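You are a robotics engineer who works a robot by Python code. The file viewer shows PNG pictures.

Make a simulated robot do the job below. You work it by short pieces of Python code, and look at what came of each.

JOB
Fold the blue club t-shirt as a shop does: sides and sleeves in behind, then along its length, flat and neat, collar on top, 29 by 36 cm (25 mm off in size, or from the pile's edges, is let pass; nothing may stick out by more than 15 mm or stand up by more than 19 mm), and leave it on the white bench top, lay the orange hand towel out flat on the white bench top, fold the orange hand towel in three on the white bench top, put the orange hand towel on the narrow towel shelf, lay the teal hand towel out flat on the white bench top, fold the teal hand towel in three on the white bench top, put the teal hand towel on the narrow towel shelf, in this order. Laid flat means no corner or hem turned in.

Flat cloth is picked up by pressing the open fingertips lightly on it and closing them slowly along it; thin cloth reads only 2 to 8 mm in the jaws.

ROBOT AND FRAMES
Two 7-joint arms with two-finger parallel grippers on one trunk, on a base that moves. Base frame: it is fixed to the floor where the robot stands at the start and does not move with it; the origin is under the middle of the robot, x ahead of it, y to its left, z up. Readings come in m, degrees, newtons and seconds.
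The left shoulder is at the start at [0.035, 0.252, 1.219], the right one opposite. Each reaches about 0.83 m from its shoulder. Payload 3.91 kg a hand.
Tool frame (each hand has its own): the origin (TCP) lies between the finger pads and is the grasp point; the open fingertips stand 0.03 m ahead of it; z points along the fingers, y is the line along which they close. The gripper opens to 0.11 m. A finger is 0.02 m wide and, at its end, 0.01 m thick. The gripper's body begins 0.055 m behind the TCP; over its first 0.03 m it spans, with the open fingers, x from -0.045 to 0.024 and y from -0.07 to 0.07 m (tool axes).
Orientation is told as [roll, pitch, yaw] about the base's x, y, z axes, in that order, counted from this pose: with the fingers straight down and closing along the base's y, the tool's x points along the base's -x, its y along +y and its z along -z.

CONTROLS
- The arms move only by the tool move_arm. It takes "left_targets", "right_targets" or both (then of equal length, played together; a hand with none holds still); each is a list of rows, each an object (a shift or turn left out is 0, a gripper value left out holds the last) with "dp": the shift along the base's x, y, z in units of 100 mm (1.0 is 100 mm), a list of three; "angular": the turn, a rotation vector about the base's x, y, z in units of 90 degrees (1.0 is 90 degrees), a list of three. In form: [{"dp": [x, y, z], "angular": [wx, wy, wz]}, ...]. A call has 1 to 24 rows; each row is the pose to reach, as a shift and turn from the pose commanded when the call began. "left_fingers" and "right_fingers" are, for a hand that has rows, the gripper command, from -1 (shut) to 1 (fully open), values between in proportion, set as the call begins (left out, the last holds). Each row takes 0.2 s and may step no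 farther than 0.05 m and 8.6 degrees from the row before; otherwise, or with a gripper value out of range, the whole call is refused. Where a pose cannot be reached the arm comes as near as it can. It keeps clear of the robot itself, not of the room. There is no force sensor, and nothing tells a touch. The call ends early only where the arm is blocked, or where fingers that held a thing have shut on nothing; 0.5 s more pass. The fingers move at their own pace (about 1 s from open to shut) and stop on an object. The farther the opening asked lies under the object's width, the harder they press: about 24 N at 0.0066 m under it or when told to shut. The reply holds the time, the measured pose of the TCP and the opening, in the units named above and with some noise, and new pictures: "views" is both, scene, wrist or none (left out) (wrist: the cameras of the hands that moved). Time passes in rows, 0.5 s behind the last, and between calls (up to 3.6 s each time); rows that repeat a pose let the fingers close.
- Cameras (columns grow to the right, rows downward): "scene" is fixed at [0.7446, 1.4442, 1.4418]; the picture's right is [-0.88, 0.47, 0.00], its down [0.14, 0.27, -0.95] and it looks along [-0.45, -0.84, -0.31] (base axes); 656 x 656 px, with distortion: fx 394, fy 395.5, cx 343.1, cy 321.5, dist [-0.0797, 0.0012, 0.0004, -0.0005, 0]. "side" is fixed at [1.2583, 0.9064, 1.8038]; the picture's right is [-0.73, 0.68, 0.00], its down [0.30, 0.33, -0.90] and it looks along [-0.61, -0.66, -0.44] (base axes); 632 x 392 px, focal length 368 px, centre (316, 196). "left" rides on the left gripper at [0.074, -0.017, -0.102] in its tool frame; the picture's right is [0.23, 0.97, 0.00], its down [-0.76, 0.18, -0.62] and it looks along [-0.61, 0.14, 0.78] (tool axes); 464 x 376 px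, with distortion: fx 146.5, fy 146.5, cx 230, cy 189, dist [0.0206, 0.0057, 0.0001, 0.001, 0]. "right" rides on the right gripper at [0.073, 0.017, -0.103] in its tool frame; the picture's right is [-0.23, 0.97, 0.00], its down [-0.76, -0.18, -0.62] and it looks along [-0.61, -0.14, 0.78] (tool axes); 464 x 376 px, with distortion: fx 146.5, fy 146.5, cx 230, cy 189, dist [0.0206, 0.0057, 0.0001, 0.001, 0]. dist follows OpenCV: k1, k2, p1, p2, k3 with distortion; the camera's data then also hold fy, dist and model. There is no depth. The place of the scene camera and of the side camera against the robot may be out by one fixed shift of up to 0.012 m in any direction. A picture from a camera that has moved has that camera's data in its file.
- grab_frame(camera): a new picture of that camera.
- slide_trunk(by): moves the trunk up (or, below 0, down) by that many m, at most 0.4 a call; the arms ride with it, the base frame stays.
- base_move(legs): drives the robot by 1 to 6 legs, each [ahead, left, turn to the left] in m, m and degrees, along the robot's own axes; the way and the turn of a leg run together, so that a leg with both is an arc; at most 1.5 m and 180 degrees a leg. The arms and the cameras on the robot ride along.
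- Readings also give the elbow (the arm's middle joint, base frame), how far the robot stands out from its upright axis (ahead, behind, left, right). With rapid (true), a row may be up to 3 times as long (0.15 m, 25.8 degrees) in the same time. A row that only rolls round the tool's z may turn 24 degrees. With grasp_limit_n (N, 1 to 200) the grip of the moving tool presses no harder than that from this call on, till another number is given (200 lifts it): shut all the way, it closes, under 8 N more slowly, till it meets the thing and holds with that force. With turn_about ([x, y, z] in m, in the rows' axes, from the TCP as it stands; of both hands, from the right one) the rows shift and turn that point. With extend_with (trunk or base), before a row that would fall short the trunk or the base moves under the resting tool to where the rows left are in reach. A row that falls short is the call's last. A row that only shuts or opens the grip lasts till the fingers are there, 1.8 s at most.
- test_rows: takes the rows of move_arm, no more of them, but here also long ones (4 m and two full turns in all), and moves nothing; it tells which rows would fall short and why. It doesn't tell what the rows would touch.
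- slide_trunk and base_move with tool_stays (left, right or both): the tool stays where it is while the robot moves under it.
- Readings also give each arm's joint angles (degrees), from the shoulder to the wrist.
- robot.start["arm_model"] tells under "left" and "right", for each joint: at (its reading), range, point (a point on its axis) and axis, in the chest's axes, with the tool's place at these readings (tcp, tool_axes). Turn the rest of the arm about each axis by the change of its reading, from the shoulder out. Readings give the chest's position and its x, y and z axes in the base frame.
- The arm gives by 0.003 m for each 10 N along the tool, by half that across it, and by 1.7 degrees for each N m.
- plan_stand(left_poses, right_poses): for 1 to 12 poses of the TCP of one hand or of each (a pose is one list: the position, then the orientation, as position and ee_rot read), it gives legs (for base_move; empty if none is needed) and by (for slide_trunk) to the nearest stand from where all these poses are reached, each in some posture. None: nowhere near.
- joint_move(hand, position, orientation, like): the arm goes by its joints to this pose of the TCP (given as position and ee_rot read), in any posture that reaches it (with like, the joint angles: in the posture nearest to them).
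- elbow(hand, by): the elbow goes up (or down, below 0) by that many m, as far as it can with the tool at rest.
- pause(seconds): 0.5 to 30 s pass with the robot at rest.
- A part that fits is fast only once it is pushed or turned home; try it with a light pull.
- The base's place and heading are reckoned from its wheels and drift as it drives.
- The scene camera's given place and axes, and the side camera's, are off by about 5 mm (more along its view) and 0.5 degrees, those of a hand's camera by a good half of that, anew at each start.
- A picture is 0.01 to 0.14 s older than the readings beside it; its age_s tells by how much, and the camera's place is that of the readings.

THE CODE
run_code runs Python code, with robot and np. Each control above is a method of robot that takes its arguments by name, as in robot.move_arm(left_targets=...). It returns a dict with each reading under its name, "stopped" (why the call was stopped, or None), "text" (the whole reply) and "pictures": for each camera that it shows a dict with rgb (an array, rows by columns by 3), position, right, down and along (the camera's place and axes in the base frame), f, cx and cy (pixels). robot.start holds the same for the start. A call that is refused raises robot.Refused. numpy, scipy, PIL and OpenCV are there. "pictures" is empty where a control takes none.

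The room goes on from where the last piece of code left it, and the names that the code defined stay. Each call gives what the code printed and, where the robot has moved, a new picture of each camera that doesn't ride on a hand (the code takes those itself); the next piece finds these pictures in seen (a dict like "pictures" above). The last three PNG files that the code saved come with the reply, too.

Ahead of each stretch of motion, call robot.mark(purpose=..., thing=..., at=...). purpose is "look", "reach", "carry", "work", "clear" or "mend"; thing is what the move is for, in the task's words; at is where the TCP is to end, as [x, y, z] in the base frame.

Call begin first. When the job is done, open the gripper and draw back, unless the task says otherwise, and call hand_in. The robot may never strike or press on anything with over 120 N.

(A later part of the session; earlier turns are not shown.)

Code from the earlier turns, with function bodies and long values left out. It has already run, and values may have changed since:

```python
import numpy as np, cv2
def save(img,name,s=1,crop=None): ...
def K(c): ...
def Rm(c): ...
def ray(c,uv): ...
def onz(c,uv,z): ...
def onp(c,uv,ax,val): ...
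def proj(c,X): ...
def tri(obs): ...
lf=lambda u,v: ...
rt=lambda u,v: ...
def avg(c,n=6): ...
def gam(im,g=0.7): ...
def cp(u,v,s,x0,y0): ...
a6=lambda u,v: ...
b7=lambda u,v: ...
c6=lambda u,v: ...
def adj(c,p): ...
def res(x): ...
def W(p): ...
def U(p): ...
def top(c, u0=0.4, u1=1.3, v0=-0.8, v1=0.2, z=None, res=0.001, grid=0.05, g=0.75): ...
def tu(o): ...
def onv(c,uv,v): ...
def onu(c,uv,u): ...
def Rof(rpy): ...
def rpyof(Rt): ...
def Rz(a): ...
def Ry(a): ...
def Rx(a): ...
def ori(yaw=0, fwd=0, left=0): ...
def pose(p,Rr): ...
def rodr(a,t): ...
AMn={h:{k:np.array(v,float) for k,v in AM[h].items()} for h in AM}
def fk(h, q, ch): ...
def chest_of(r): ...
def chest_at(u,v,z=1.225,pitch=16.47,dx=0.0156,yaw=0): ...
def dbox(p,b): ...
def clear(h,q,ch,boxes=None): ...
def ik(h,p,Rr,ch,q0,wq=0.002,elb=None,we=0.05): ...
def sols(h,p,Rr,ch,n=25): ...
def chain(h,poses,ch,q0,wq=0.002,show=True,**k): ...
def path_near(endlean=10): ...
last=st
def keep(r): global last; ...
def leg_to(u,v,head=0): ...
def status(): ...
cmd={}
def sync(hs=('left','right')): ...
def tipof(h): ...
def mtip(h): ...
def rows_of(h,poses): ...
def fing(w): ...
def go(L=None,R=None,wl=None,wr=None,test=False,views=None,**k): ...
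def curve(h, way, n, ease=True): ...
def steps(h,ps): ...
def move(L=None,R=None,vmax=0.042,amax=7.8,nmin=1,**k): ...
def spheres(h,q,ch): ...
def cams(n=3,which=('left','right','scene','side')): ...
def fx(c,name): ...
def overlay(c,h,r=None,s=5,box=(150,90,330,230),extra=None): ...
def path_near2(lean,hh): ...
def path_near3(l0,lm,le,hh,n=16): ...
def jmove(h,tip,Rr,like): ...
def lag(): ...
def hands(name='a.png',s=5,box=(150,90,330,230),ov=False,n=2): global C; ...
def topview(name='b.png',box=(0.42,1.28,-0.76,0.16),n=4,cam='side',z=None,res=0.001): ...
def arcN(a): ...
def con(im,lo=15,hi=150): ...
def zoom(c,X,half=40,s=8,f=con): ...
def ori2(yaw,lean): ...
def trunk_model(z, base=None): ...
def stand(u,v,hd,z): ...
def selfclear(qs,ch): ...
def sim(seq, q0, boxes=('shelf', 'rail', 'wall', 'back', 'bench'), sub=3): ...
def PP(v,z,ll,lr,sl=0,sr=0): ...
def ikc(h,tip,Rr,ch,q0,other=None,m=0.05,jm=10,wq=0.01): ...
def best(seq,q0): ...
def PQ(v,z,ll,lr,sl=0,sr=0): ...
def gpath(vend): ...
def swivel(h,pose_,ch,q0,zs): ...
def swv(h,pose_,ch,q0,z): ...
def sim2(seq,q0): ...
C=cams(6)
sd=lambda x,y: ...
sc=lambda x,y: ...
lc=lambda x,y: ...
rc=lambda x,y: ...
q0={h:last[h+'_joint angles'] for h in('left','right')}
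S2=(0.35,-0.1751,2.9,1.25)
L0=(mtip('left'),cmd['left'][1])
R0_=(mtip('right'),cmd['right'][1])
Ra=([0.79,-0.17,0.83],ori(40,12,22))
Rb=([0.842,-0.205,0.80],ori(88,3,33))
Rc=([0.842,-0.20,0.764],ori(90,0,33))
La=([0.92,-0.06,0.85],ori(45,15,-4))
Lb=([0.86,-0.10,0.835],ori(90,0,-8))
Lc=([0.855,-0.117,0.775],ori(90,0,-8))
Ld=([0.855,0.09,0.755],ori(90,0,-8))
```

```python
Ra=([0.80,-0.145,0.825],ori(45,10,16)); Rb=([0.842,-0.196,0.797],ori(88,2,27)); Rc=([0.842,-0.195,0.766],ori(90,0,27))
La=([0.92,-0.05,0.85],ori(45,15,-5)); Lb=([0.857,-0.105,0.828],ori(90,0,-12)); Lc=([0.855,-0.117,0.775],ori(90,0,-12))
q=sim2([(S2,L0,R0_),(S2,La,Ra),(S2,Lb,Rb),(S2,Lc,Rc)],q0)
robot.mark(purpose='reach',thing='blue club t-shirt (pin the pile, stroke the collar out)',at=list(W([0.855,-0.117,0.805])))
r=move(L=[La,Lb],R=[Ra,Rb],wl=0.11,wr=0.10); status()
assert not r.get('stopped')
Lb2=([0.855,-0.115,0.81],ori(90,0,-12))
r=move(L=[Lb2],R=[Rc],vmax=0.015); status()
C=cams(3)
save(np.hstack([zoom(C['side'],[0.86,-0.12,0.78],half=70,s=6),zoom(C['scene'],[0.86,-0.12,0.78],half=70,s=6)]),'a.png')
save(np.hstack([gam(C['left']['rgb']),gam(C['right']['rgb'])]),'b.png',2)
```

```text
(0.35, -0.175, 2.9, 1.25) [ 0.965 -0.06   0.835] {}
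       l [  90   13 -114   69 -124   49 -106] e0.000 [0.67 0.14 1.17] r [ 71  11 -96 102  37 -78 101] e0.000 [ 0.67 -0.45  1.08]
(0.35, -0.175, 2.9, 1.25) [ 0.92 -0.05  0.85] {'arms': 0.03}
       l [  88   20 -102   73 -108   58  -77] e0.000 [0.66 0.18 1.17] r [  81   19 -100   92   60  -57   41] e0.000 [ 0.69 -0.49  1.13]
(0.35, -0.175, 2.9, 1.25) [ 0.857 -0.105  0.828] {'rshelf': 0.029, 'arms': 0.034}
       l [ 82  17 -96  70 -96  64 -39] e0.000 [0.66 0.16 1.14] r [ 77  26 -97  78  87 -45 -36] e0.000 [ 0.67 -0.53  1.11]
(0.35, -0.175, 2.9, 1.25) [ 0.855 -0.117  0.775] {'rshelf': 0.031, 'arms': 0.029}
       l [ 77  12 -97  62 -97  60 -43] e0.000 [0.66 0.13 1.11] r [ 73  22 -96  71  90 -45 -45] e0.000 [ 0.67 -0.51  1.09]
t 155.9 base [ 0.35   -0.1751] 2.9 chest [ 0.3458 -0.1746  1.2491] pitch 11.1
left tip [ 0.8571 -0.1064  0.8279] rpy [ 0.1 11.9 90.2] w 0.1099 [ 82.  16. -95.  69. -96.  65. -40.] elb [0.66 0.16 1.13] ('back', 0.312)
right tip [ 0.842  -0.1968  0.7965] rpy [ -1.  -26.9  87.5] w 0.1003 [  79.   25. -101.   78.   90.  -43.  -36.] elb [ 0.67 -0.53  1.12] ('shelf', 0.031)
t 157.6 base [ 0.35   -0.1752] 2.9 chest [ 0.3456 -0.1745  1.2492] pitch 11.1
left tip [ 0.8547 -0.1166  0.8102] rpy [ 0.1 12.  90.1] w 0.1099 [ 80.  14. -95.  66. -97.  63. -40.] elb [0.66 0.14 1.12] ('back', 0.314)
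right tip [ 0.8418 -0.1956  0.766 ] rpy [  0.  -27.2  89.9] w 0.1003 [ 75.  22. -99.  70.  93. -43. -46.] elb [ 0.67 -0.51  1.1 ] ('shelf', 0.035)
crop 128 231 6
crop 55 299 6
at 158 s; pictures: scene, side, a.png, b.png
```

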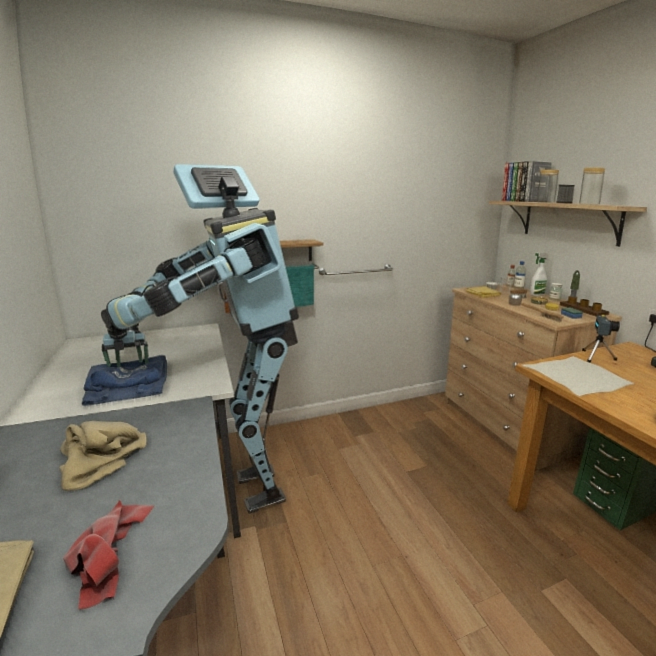

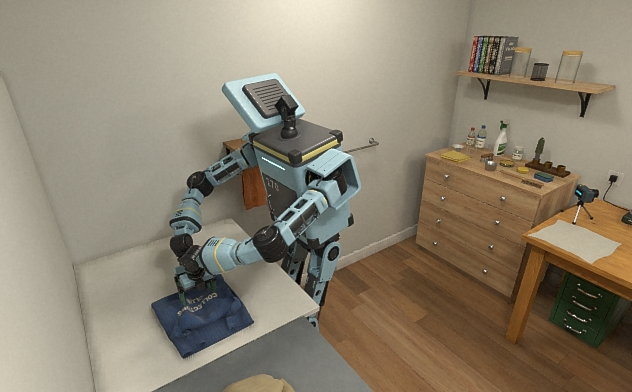

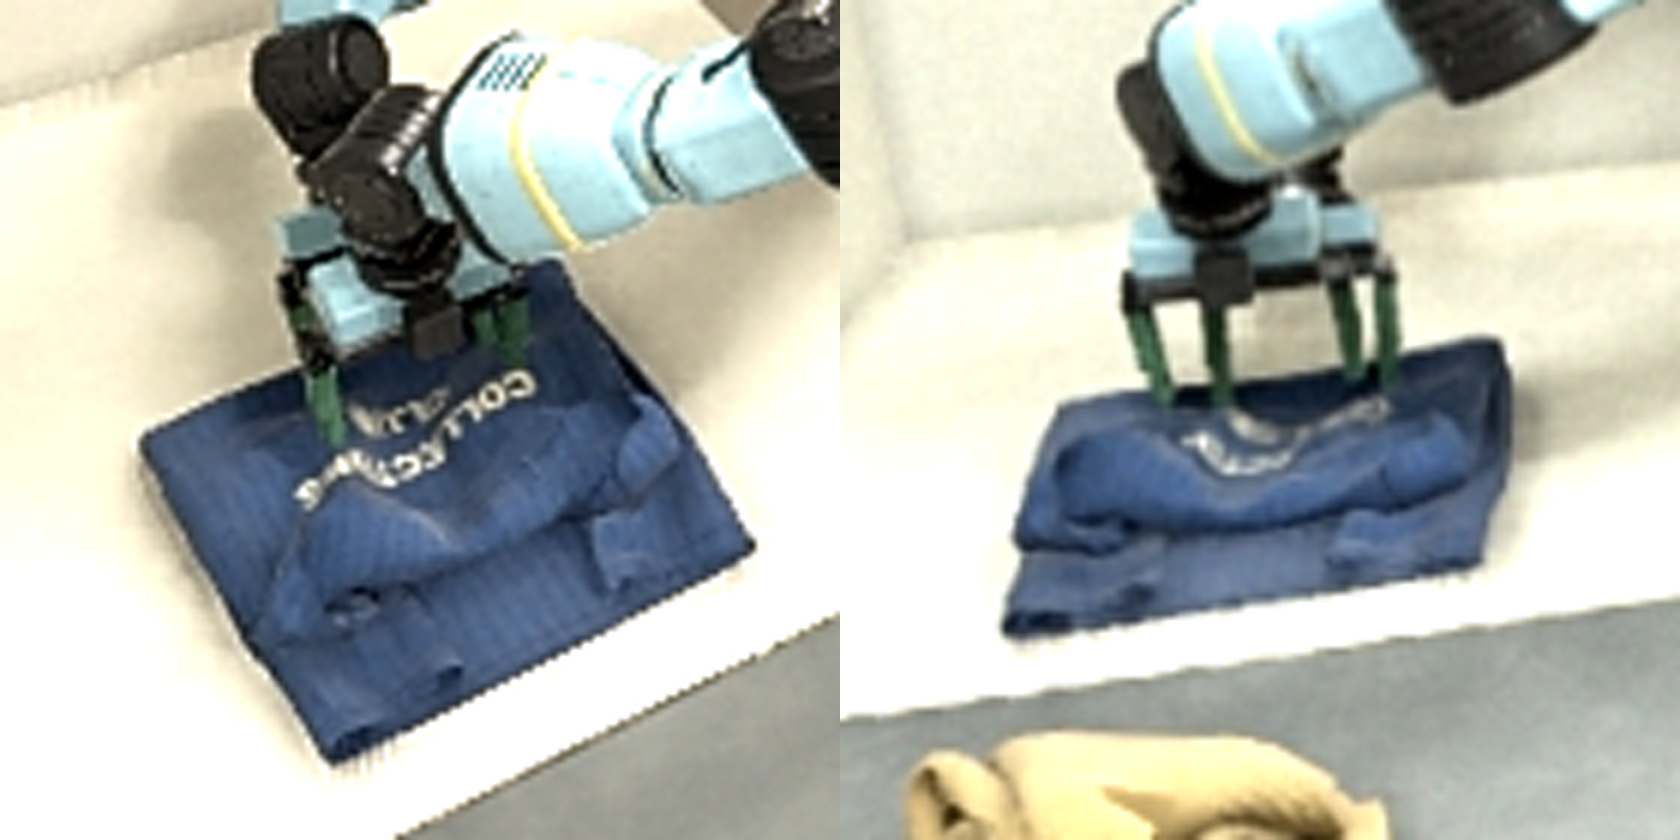

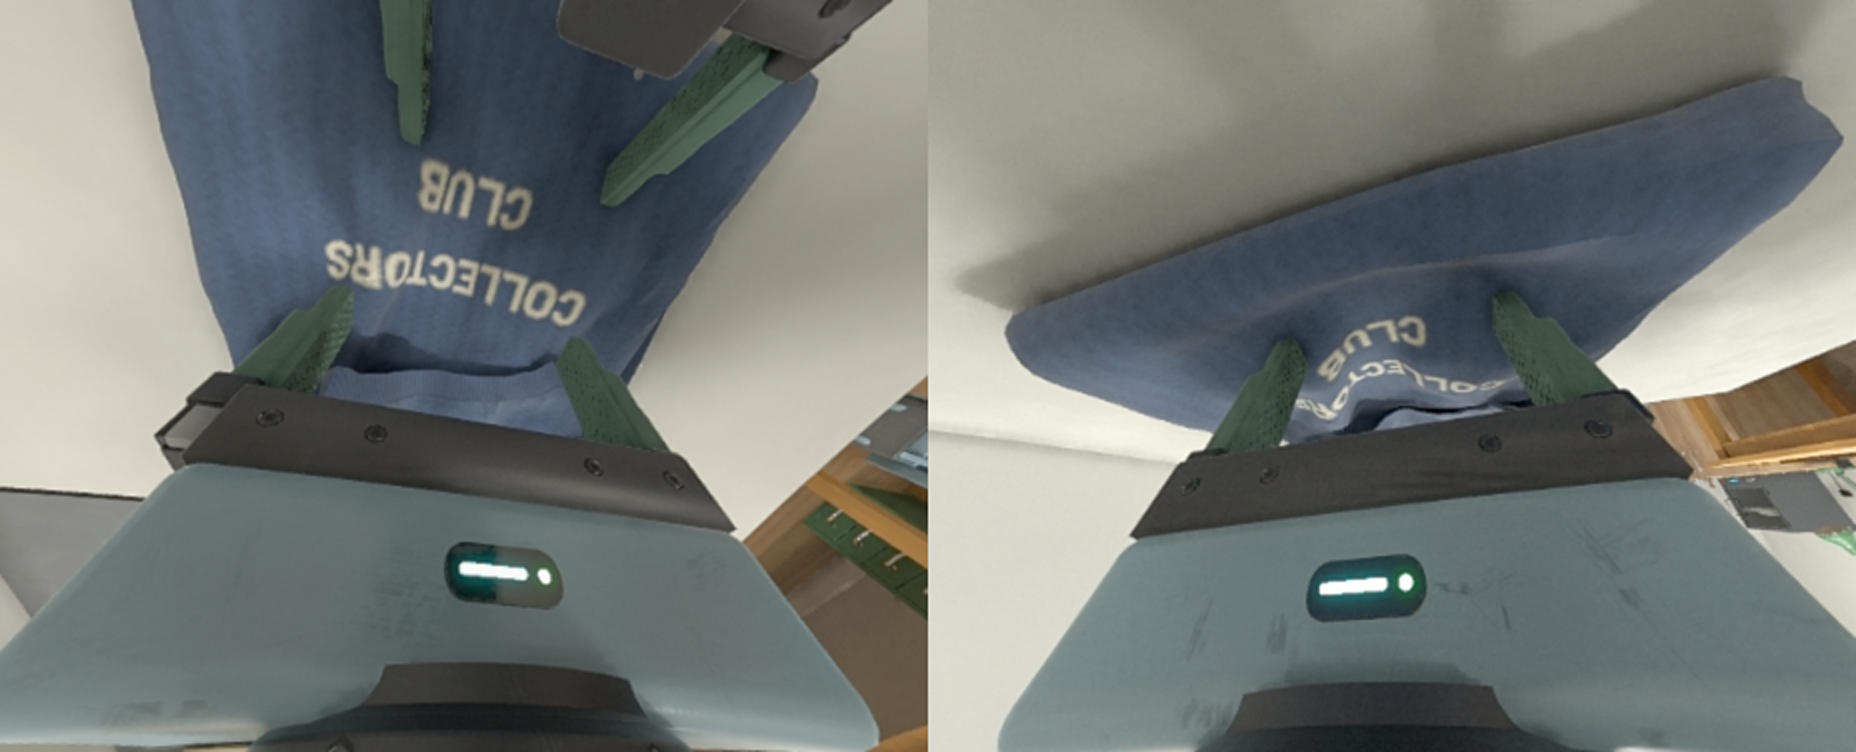

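```python
save(gam(C['left']['rgb'],0.6),'a.png',7,(130,60,340,230))
a=zoom(C['side'],[0.86,-0.08,0.76],half=55,s=10); save(a,'b.png')
```

```text
crop 147 256 10
at 158 s; pictures: a.png, b.png
```

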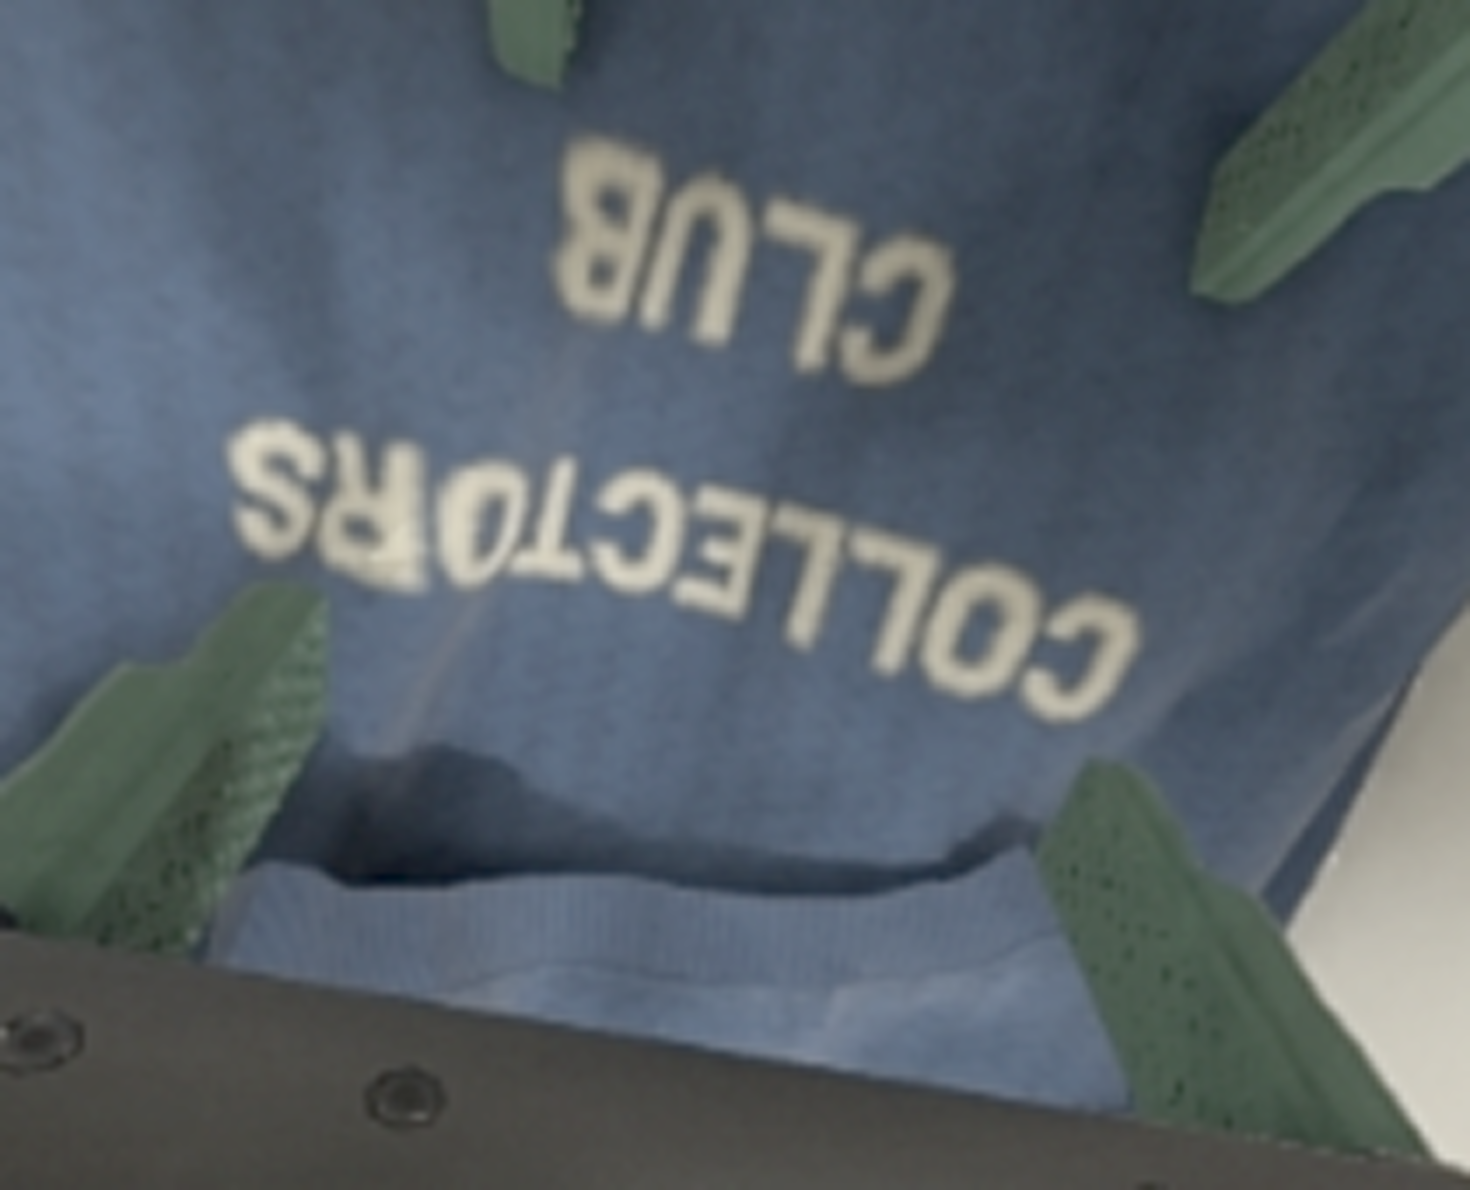

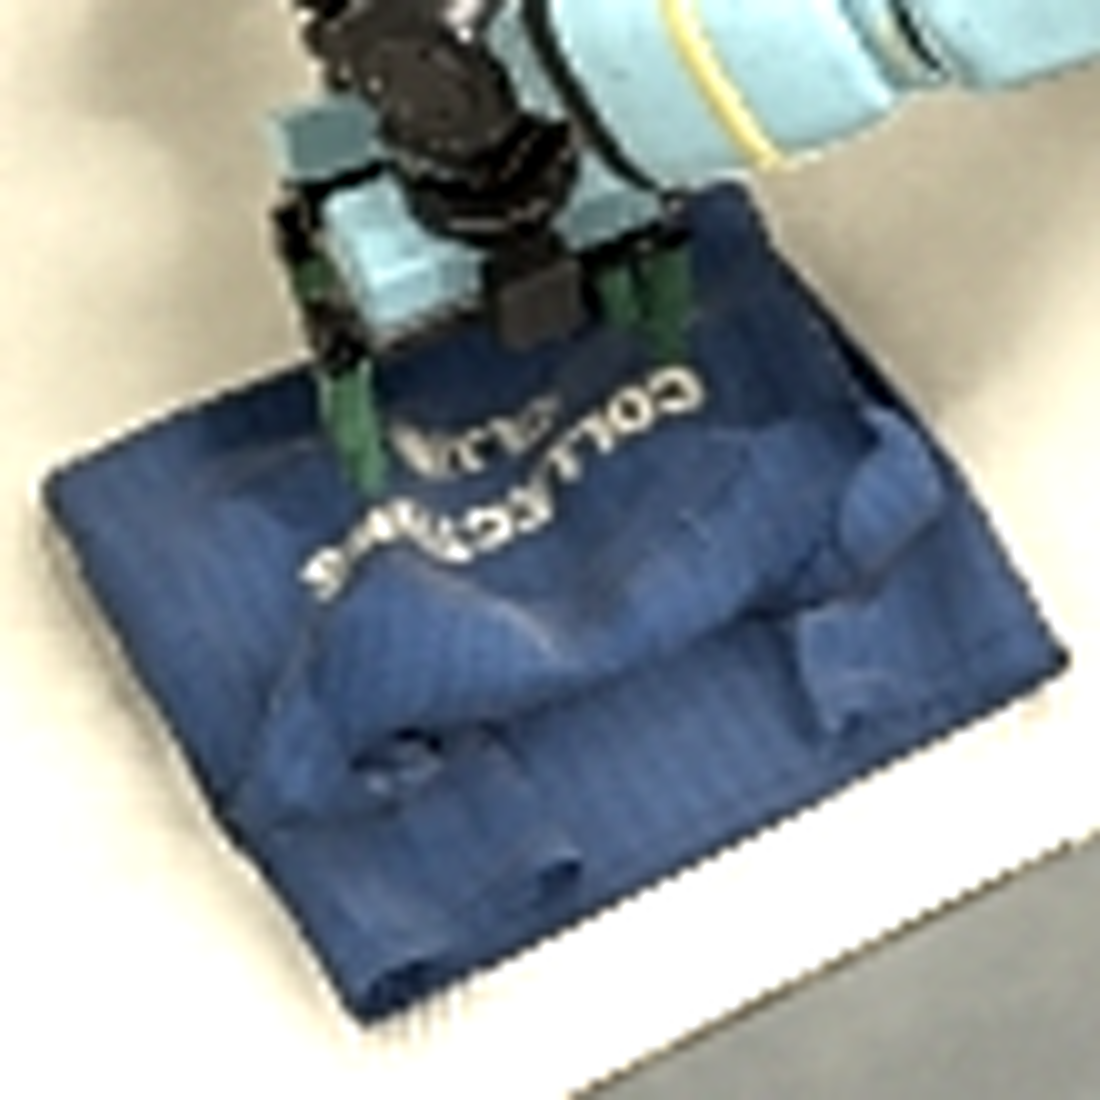

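```python
sd=lambda x,y:(C['side'],cp(x,y,10,147,256)); lc=lambda x,y:(C['left'],cp(x,y,7,130,60))
for n,o in dict(C=[sd(678,392),lc(1080,660)],O=[sd(632,407),lc(978,632)],L=[sd(592,432),lc(895,600)],E=[sd(532,510),lc(722,548)],C2=[sd(490,530),lc(636,530)],T=[sd(450,548),lc(548,530)],O2=[sd(415,520),lc(482,522)],S=[sd(322,575),lc(275,488)],B=[sd(415,448),lc(608,230)],Cl=[sd(543,412),lc(895,305)],tipR=[sd(755,435),lc(1025,848)],tipL=[sd(385,555),lc(265,865)],mid=[sd(595,610),lc(720,888)]).items(): print(n,*tu(o))
```

```text
C [ 0.7871 -0.1355  0.7708] [0.0031, 0.0031]
O [ 0.8067 -0.1365  0.7712] [0.0023, 0.0023]
L [ 0.8227 -0.138   0.7655] [0.0032, 0.0032]
E [ 0.8524 -0.137   0.7395] [0.0022, 0.0022]
C2 [ 0.87   -0.1364  0.7385] [0.0022, 0.0022]
T [ 0.887  -0.1329  0.7408] [0.0022, 0.0022]
O2 [ 0.8975 -0.1343  0.7599] [0.0022, 0.0022]
S [ 0.9354 -0.1311  0.7541] [0.0026, 0.0026]
B [ 0.8835 -0.1831  0.7533] [0.0017, 0.0017]
Cl [ 0.8314 -0.1844  0.745 ] [0.0013, 0.0013]
tipR [ 0.7749 -0.0959  0.7659] [0.0021, 0.0021]
tipL [ 0.9208 -0.0781  0.7983] [0.0022, 0.0022]
mid [ 0.8438 -0.0655  0.7442] [0.0103, 0.0103]
at 158 s; pictures: none, as the robot has not moved
```

```python
robot.mark(purpose='work',thing='blue club t-shirt (stroke the collar out flat)',at=list(W([0.846,0.08,0.785])))
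Rc=([0.842,-0.195,0.757],ori(90,0,27)); O=ori(90,0,-12)
L=[([0.85,-0.12,0.79],O),([0.846,-0.122,0.772],O),([0.846,-0.115,0.767],O)]+[([0.846,v,z],O) for v,z in((-0.098,0.766),(-0.08,0.766),(-0.06,0.766),(-0.04,0.765),(-0.02,0.764),(0.0,0.763))]
r=go(L,[([0.842,-0.195,0.761],Rc[1])]+[Rc]*8); status()
C=cams(3)
save(np.hstack([zoom(C['side'],[0.86,-0.08,0.78],half=70,s=6),zoom(C['scene'],[0.86,-0.08,0.78],half=70,s=6)]),'a.png')
save(np.hstack([gam(C['left']['rgb']),gam(C['right']['rgb'])]),'b.png',2)
```

```text
t 160.1 base [ 0.35   -0.1752] 2.9 chest [ 0.3456 -0.1747  1.2492] pitch 11.1
left tip [ 0.8452 -0.0016  0.7624] rpy [ 0.  12.  90.1] w 0.1099 [ 75.  27. -95.  69. -96.  59. -51.] elb [0.62 0.21 1.11] ('back', 0.324)
right tip [ 0.8422 -0.1964  0.7573] rpy [  0.1 -27.2  89.8] w 0.1003 [ 74.  22. -99.  68.  94. -43. -47.] elb [ 0.67 -0.51  1.1 ] ('shelf', 0.036)
crop 131 237 6
crop 54 303 6
at 160 s; pictures: scene, side, a.png, b.png
```

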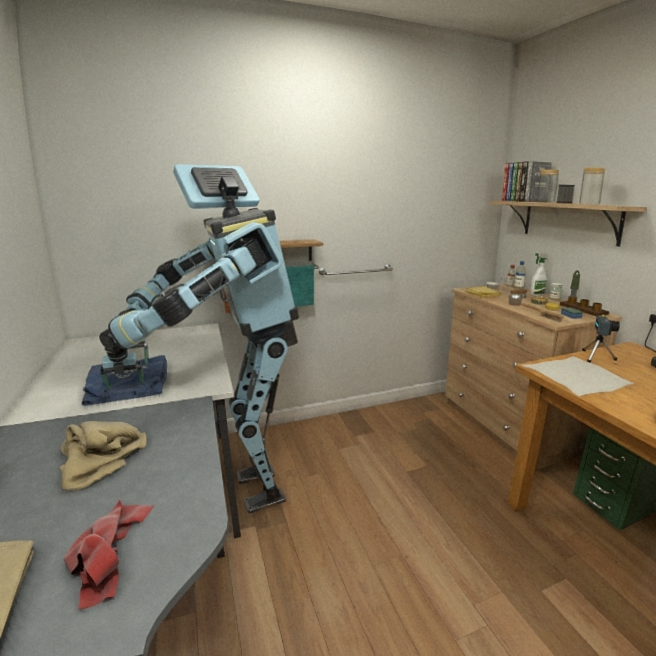

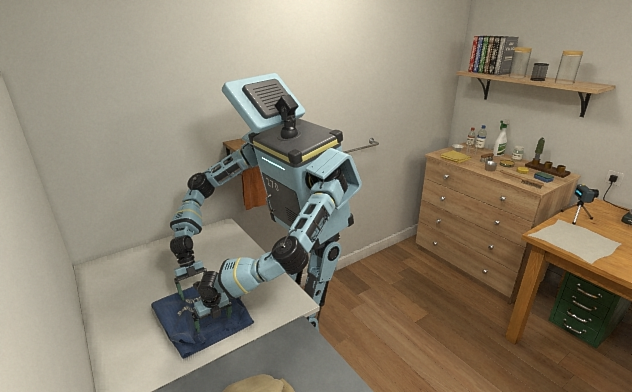

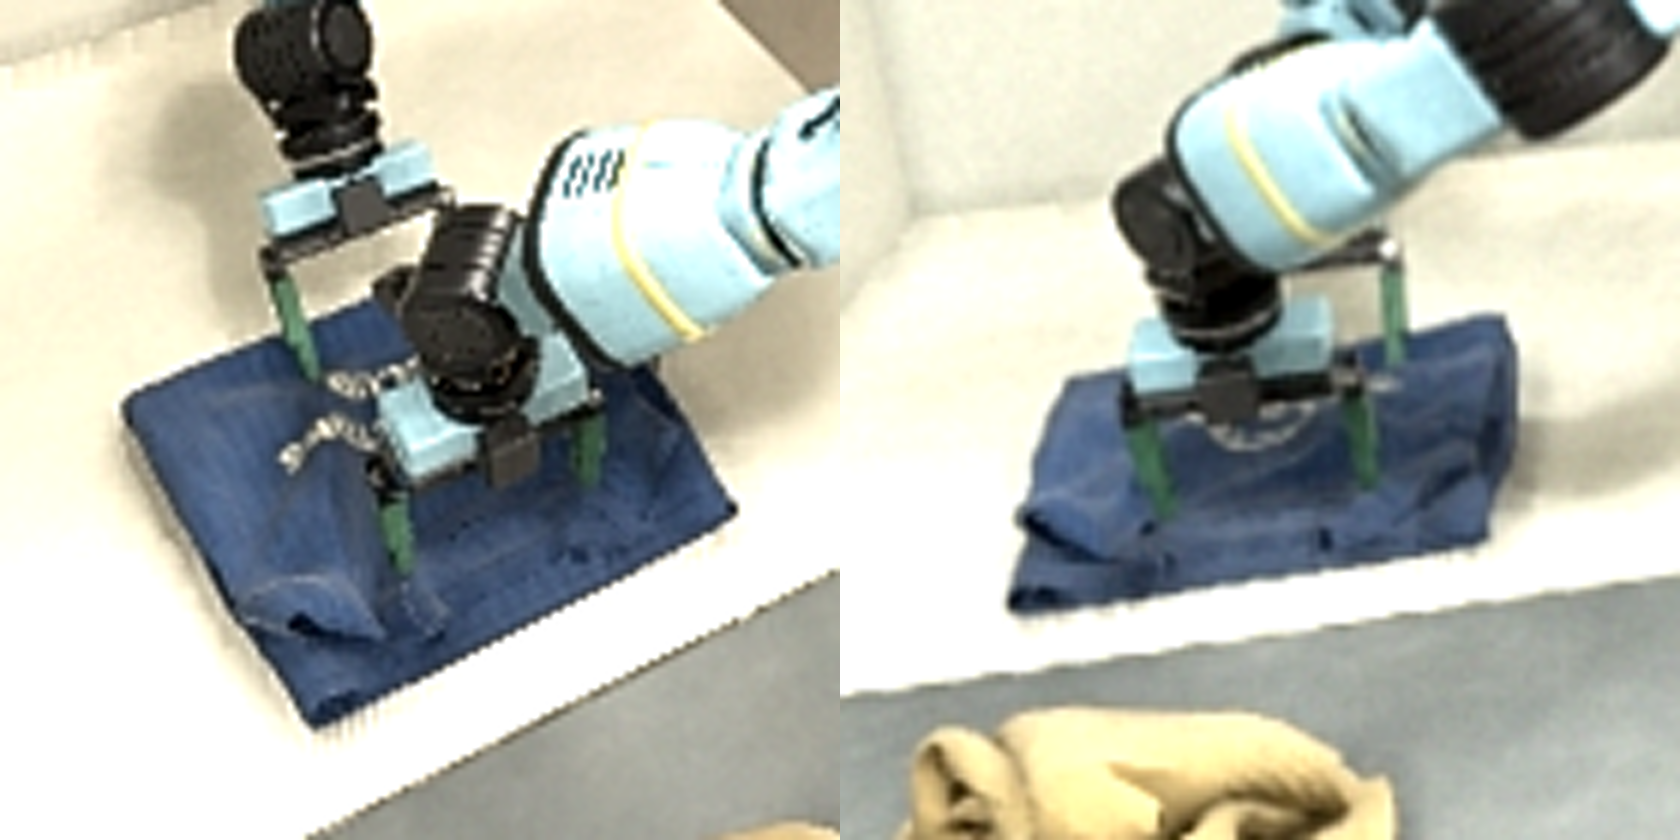

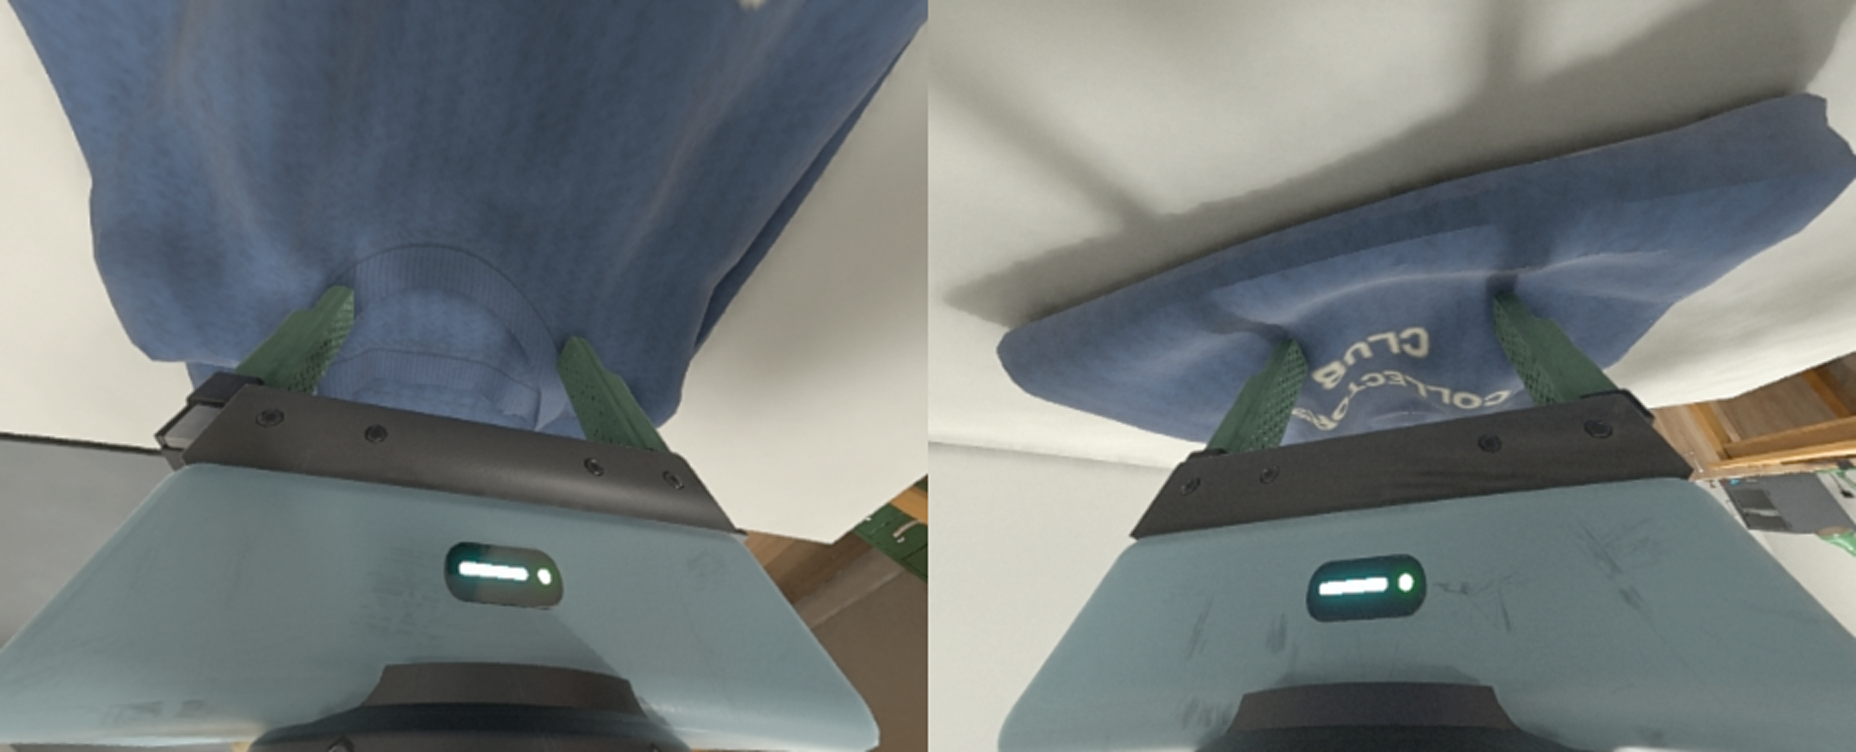

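```python
robot.mark(purpose='clear',thing='blue club t-shirt',at=list(W([0.80,0.05,0.92])))
L1=([0.845,0.012,0.80],ori(90,0,-12)); L2=([0.80,0.075,0.90],ori(88,3,-8))
R1=([0.842,-0.2,0.80],ori(90,0,27)); R2=([0.835,-0.2,0.86],ori(88,2,22))
q0={h:last[h+'_joint angles'] for h in('left','right')}
q=sim2([(S2,(mtip('left'),cmd['left'][1]),(mtip('right'),cmd['right'][1])),(S2,L1,R1),(S2,L2,R2)],q0)
r=move(L=[L1,L2],R=[R1,R2]); status()
C=cams(6)
save(np.hstack([zoom(C['side'],[0.86,-0.08,0.76],half=60,s=7),zoom(C['scene'],[0.86,-0.08,0.76],half=52,s=8)[:832].repeat(1,0)[np.linspace(0,831,840).astype(int)]]),'a.png')
save(np.hstack([gam(C['left']['rgb']),gam(C['right']['rgb'])]),'b.png',2)
save(top(C['side'],0.6,1.1,-0.4,0.16,z=0.752,res=0.0006),'c.png')
```

```text
(0.35, -0.175, 2.9, 1.25) [ 0.845 -0.002  0.762] {'rshelf': 0.036}
       l [ 75  27 -95  70 -97  58 -51] e0.000 [0.63 0.22 1.11] r [ 74  22 -99  69  93 -43 -47] e0.000 [ 0.67 -0.51  1.1 ]
(0.35, -0.175, 2.9, 1.25) [0.845 0.012 0.8  ] {'rshelf': 0.03}
       l [ 79  31 -95  76 -96  62 -49] e0.000 [0.62 0.24 1.13] r [ 79  25 -99  77  92 -45 -41] e0.000 [ 0.67 -0.53  1.12]
(0.35, -0.175, 2.9, 1.25) [0.8   0.075 0.9  ] {'rshelf': 0.029}
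       l [ 88  49 -94 101 -99  70 -41] e0.000 [0.58 0.32 1.19] r [  87   27 -101   88   86  -51  -25] e0.000 [ 0.69 -0.54  1.16]
t 161.9 base [ 0.35   -0.1752] 2.9 chest [ 0.3452 -0.1748  1.25  ] pitch 11.0
left tip [0.7996 0.0736 0.9   ] rpy [-3.3  8.  88. ] w 0.1099 [ 88.  48. -95. 100. -98.  69. -42.] elb [0.58 0.32 1.19] ('back', 0.375)
right tip [ 0.8353 -0.2011  0.8595] rpy [ -1.  -22.1  87.7] w 0.1003 [  87.   27. -102.   87.   87.  -51.  -26.] elb [ 0.68 -0.54  1.17] ('shelf', 0.029)
crop 142 251 7
crop 73 325 8
at 162 s; pictures: scene, side, a.png, b.png, c.png
```

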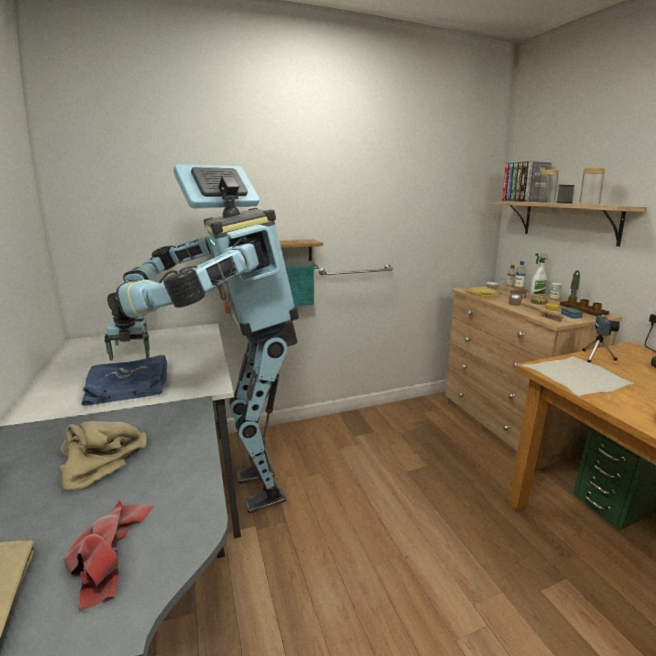

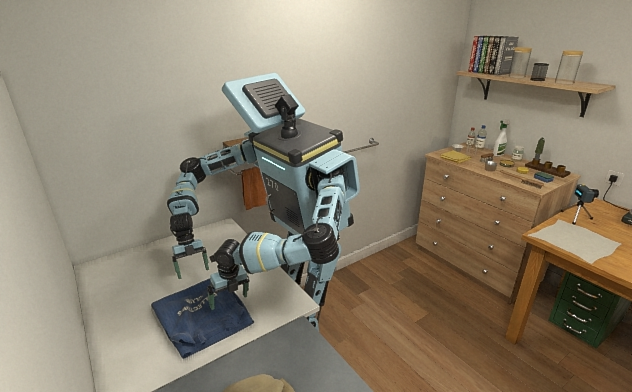

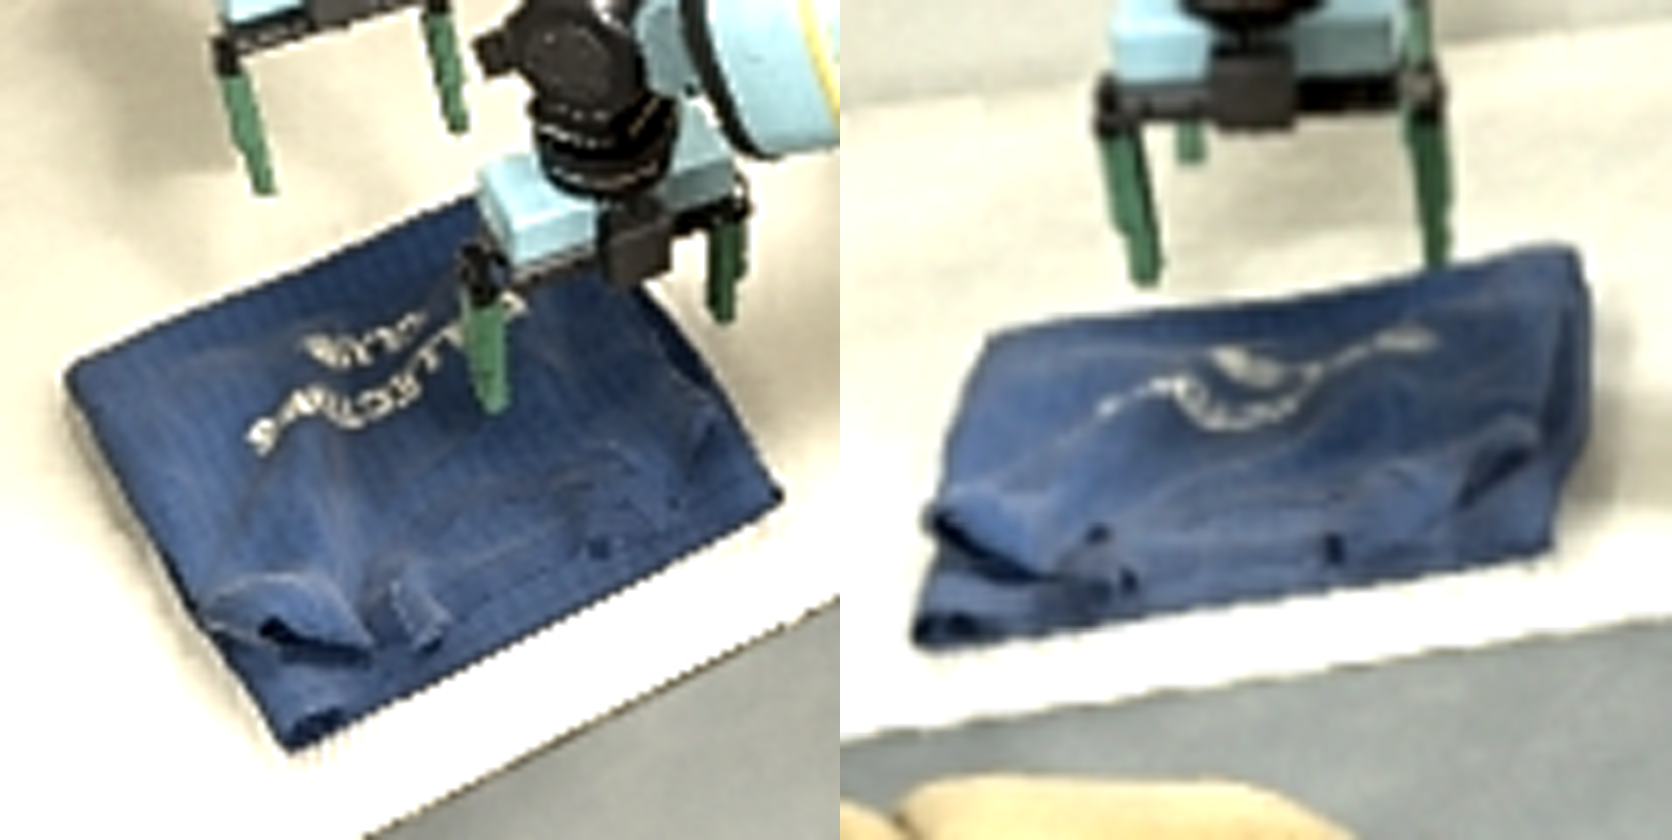

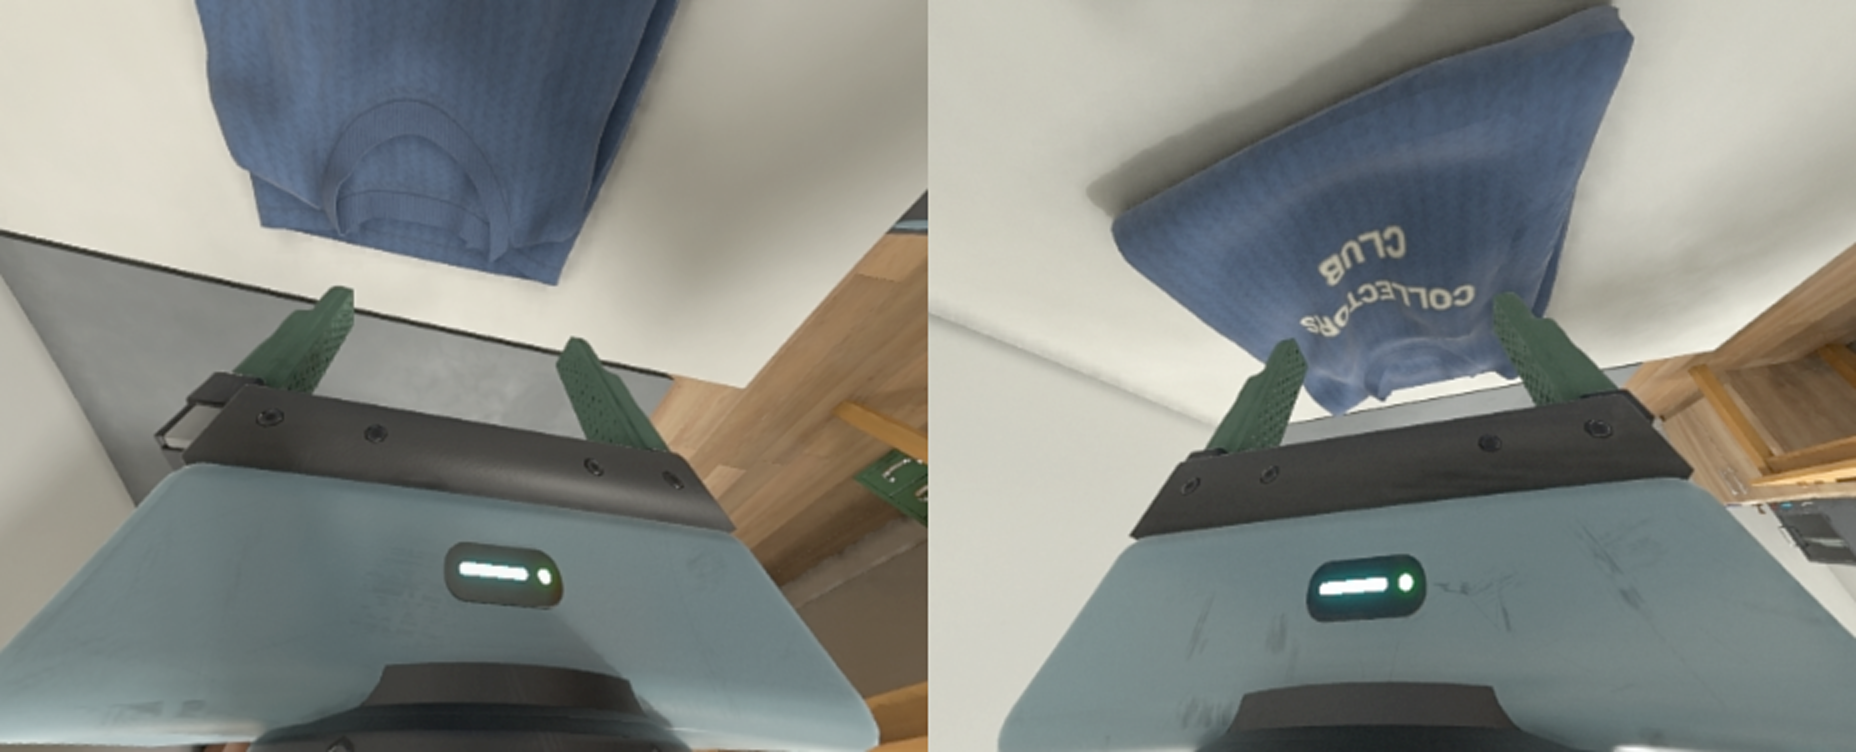

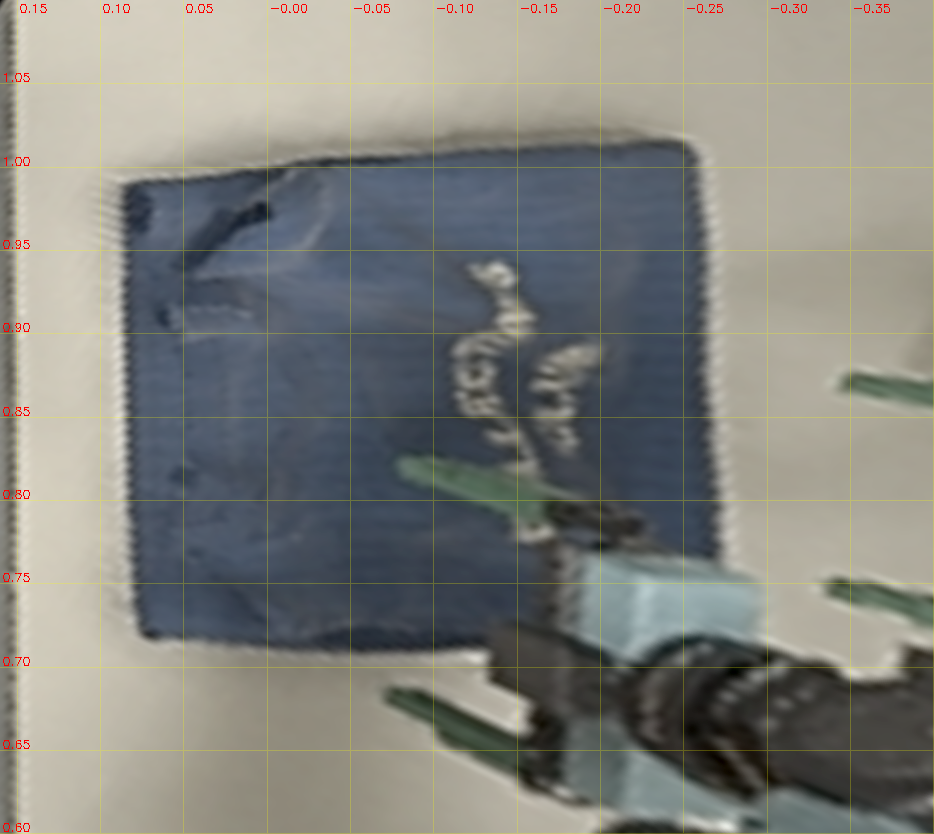

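```python
save(gam(C['left']['rgb'],0.6),'a.png',6,(90,0,350,160))
save(gam(C['right']['rgb'],0.6),'b.png',5,(70,0,370,220))
save(np.hstack([top(C['left'],0.66,1.06,-0.1,0.15,z=0.742,res=0.0005),top(C['right'],0.66,1.06,-0.33,0.0,z=0.752,res=0.0005)]),'c.png')
```

```text
at 162 s; pictures: a.png, b.png, c.png
```

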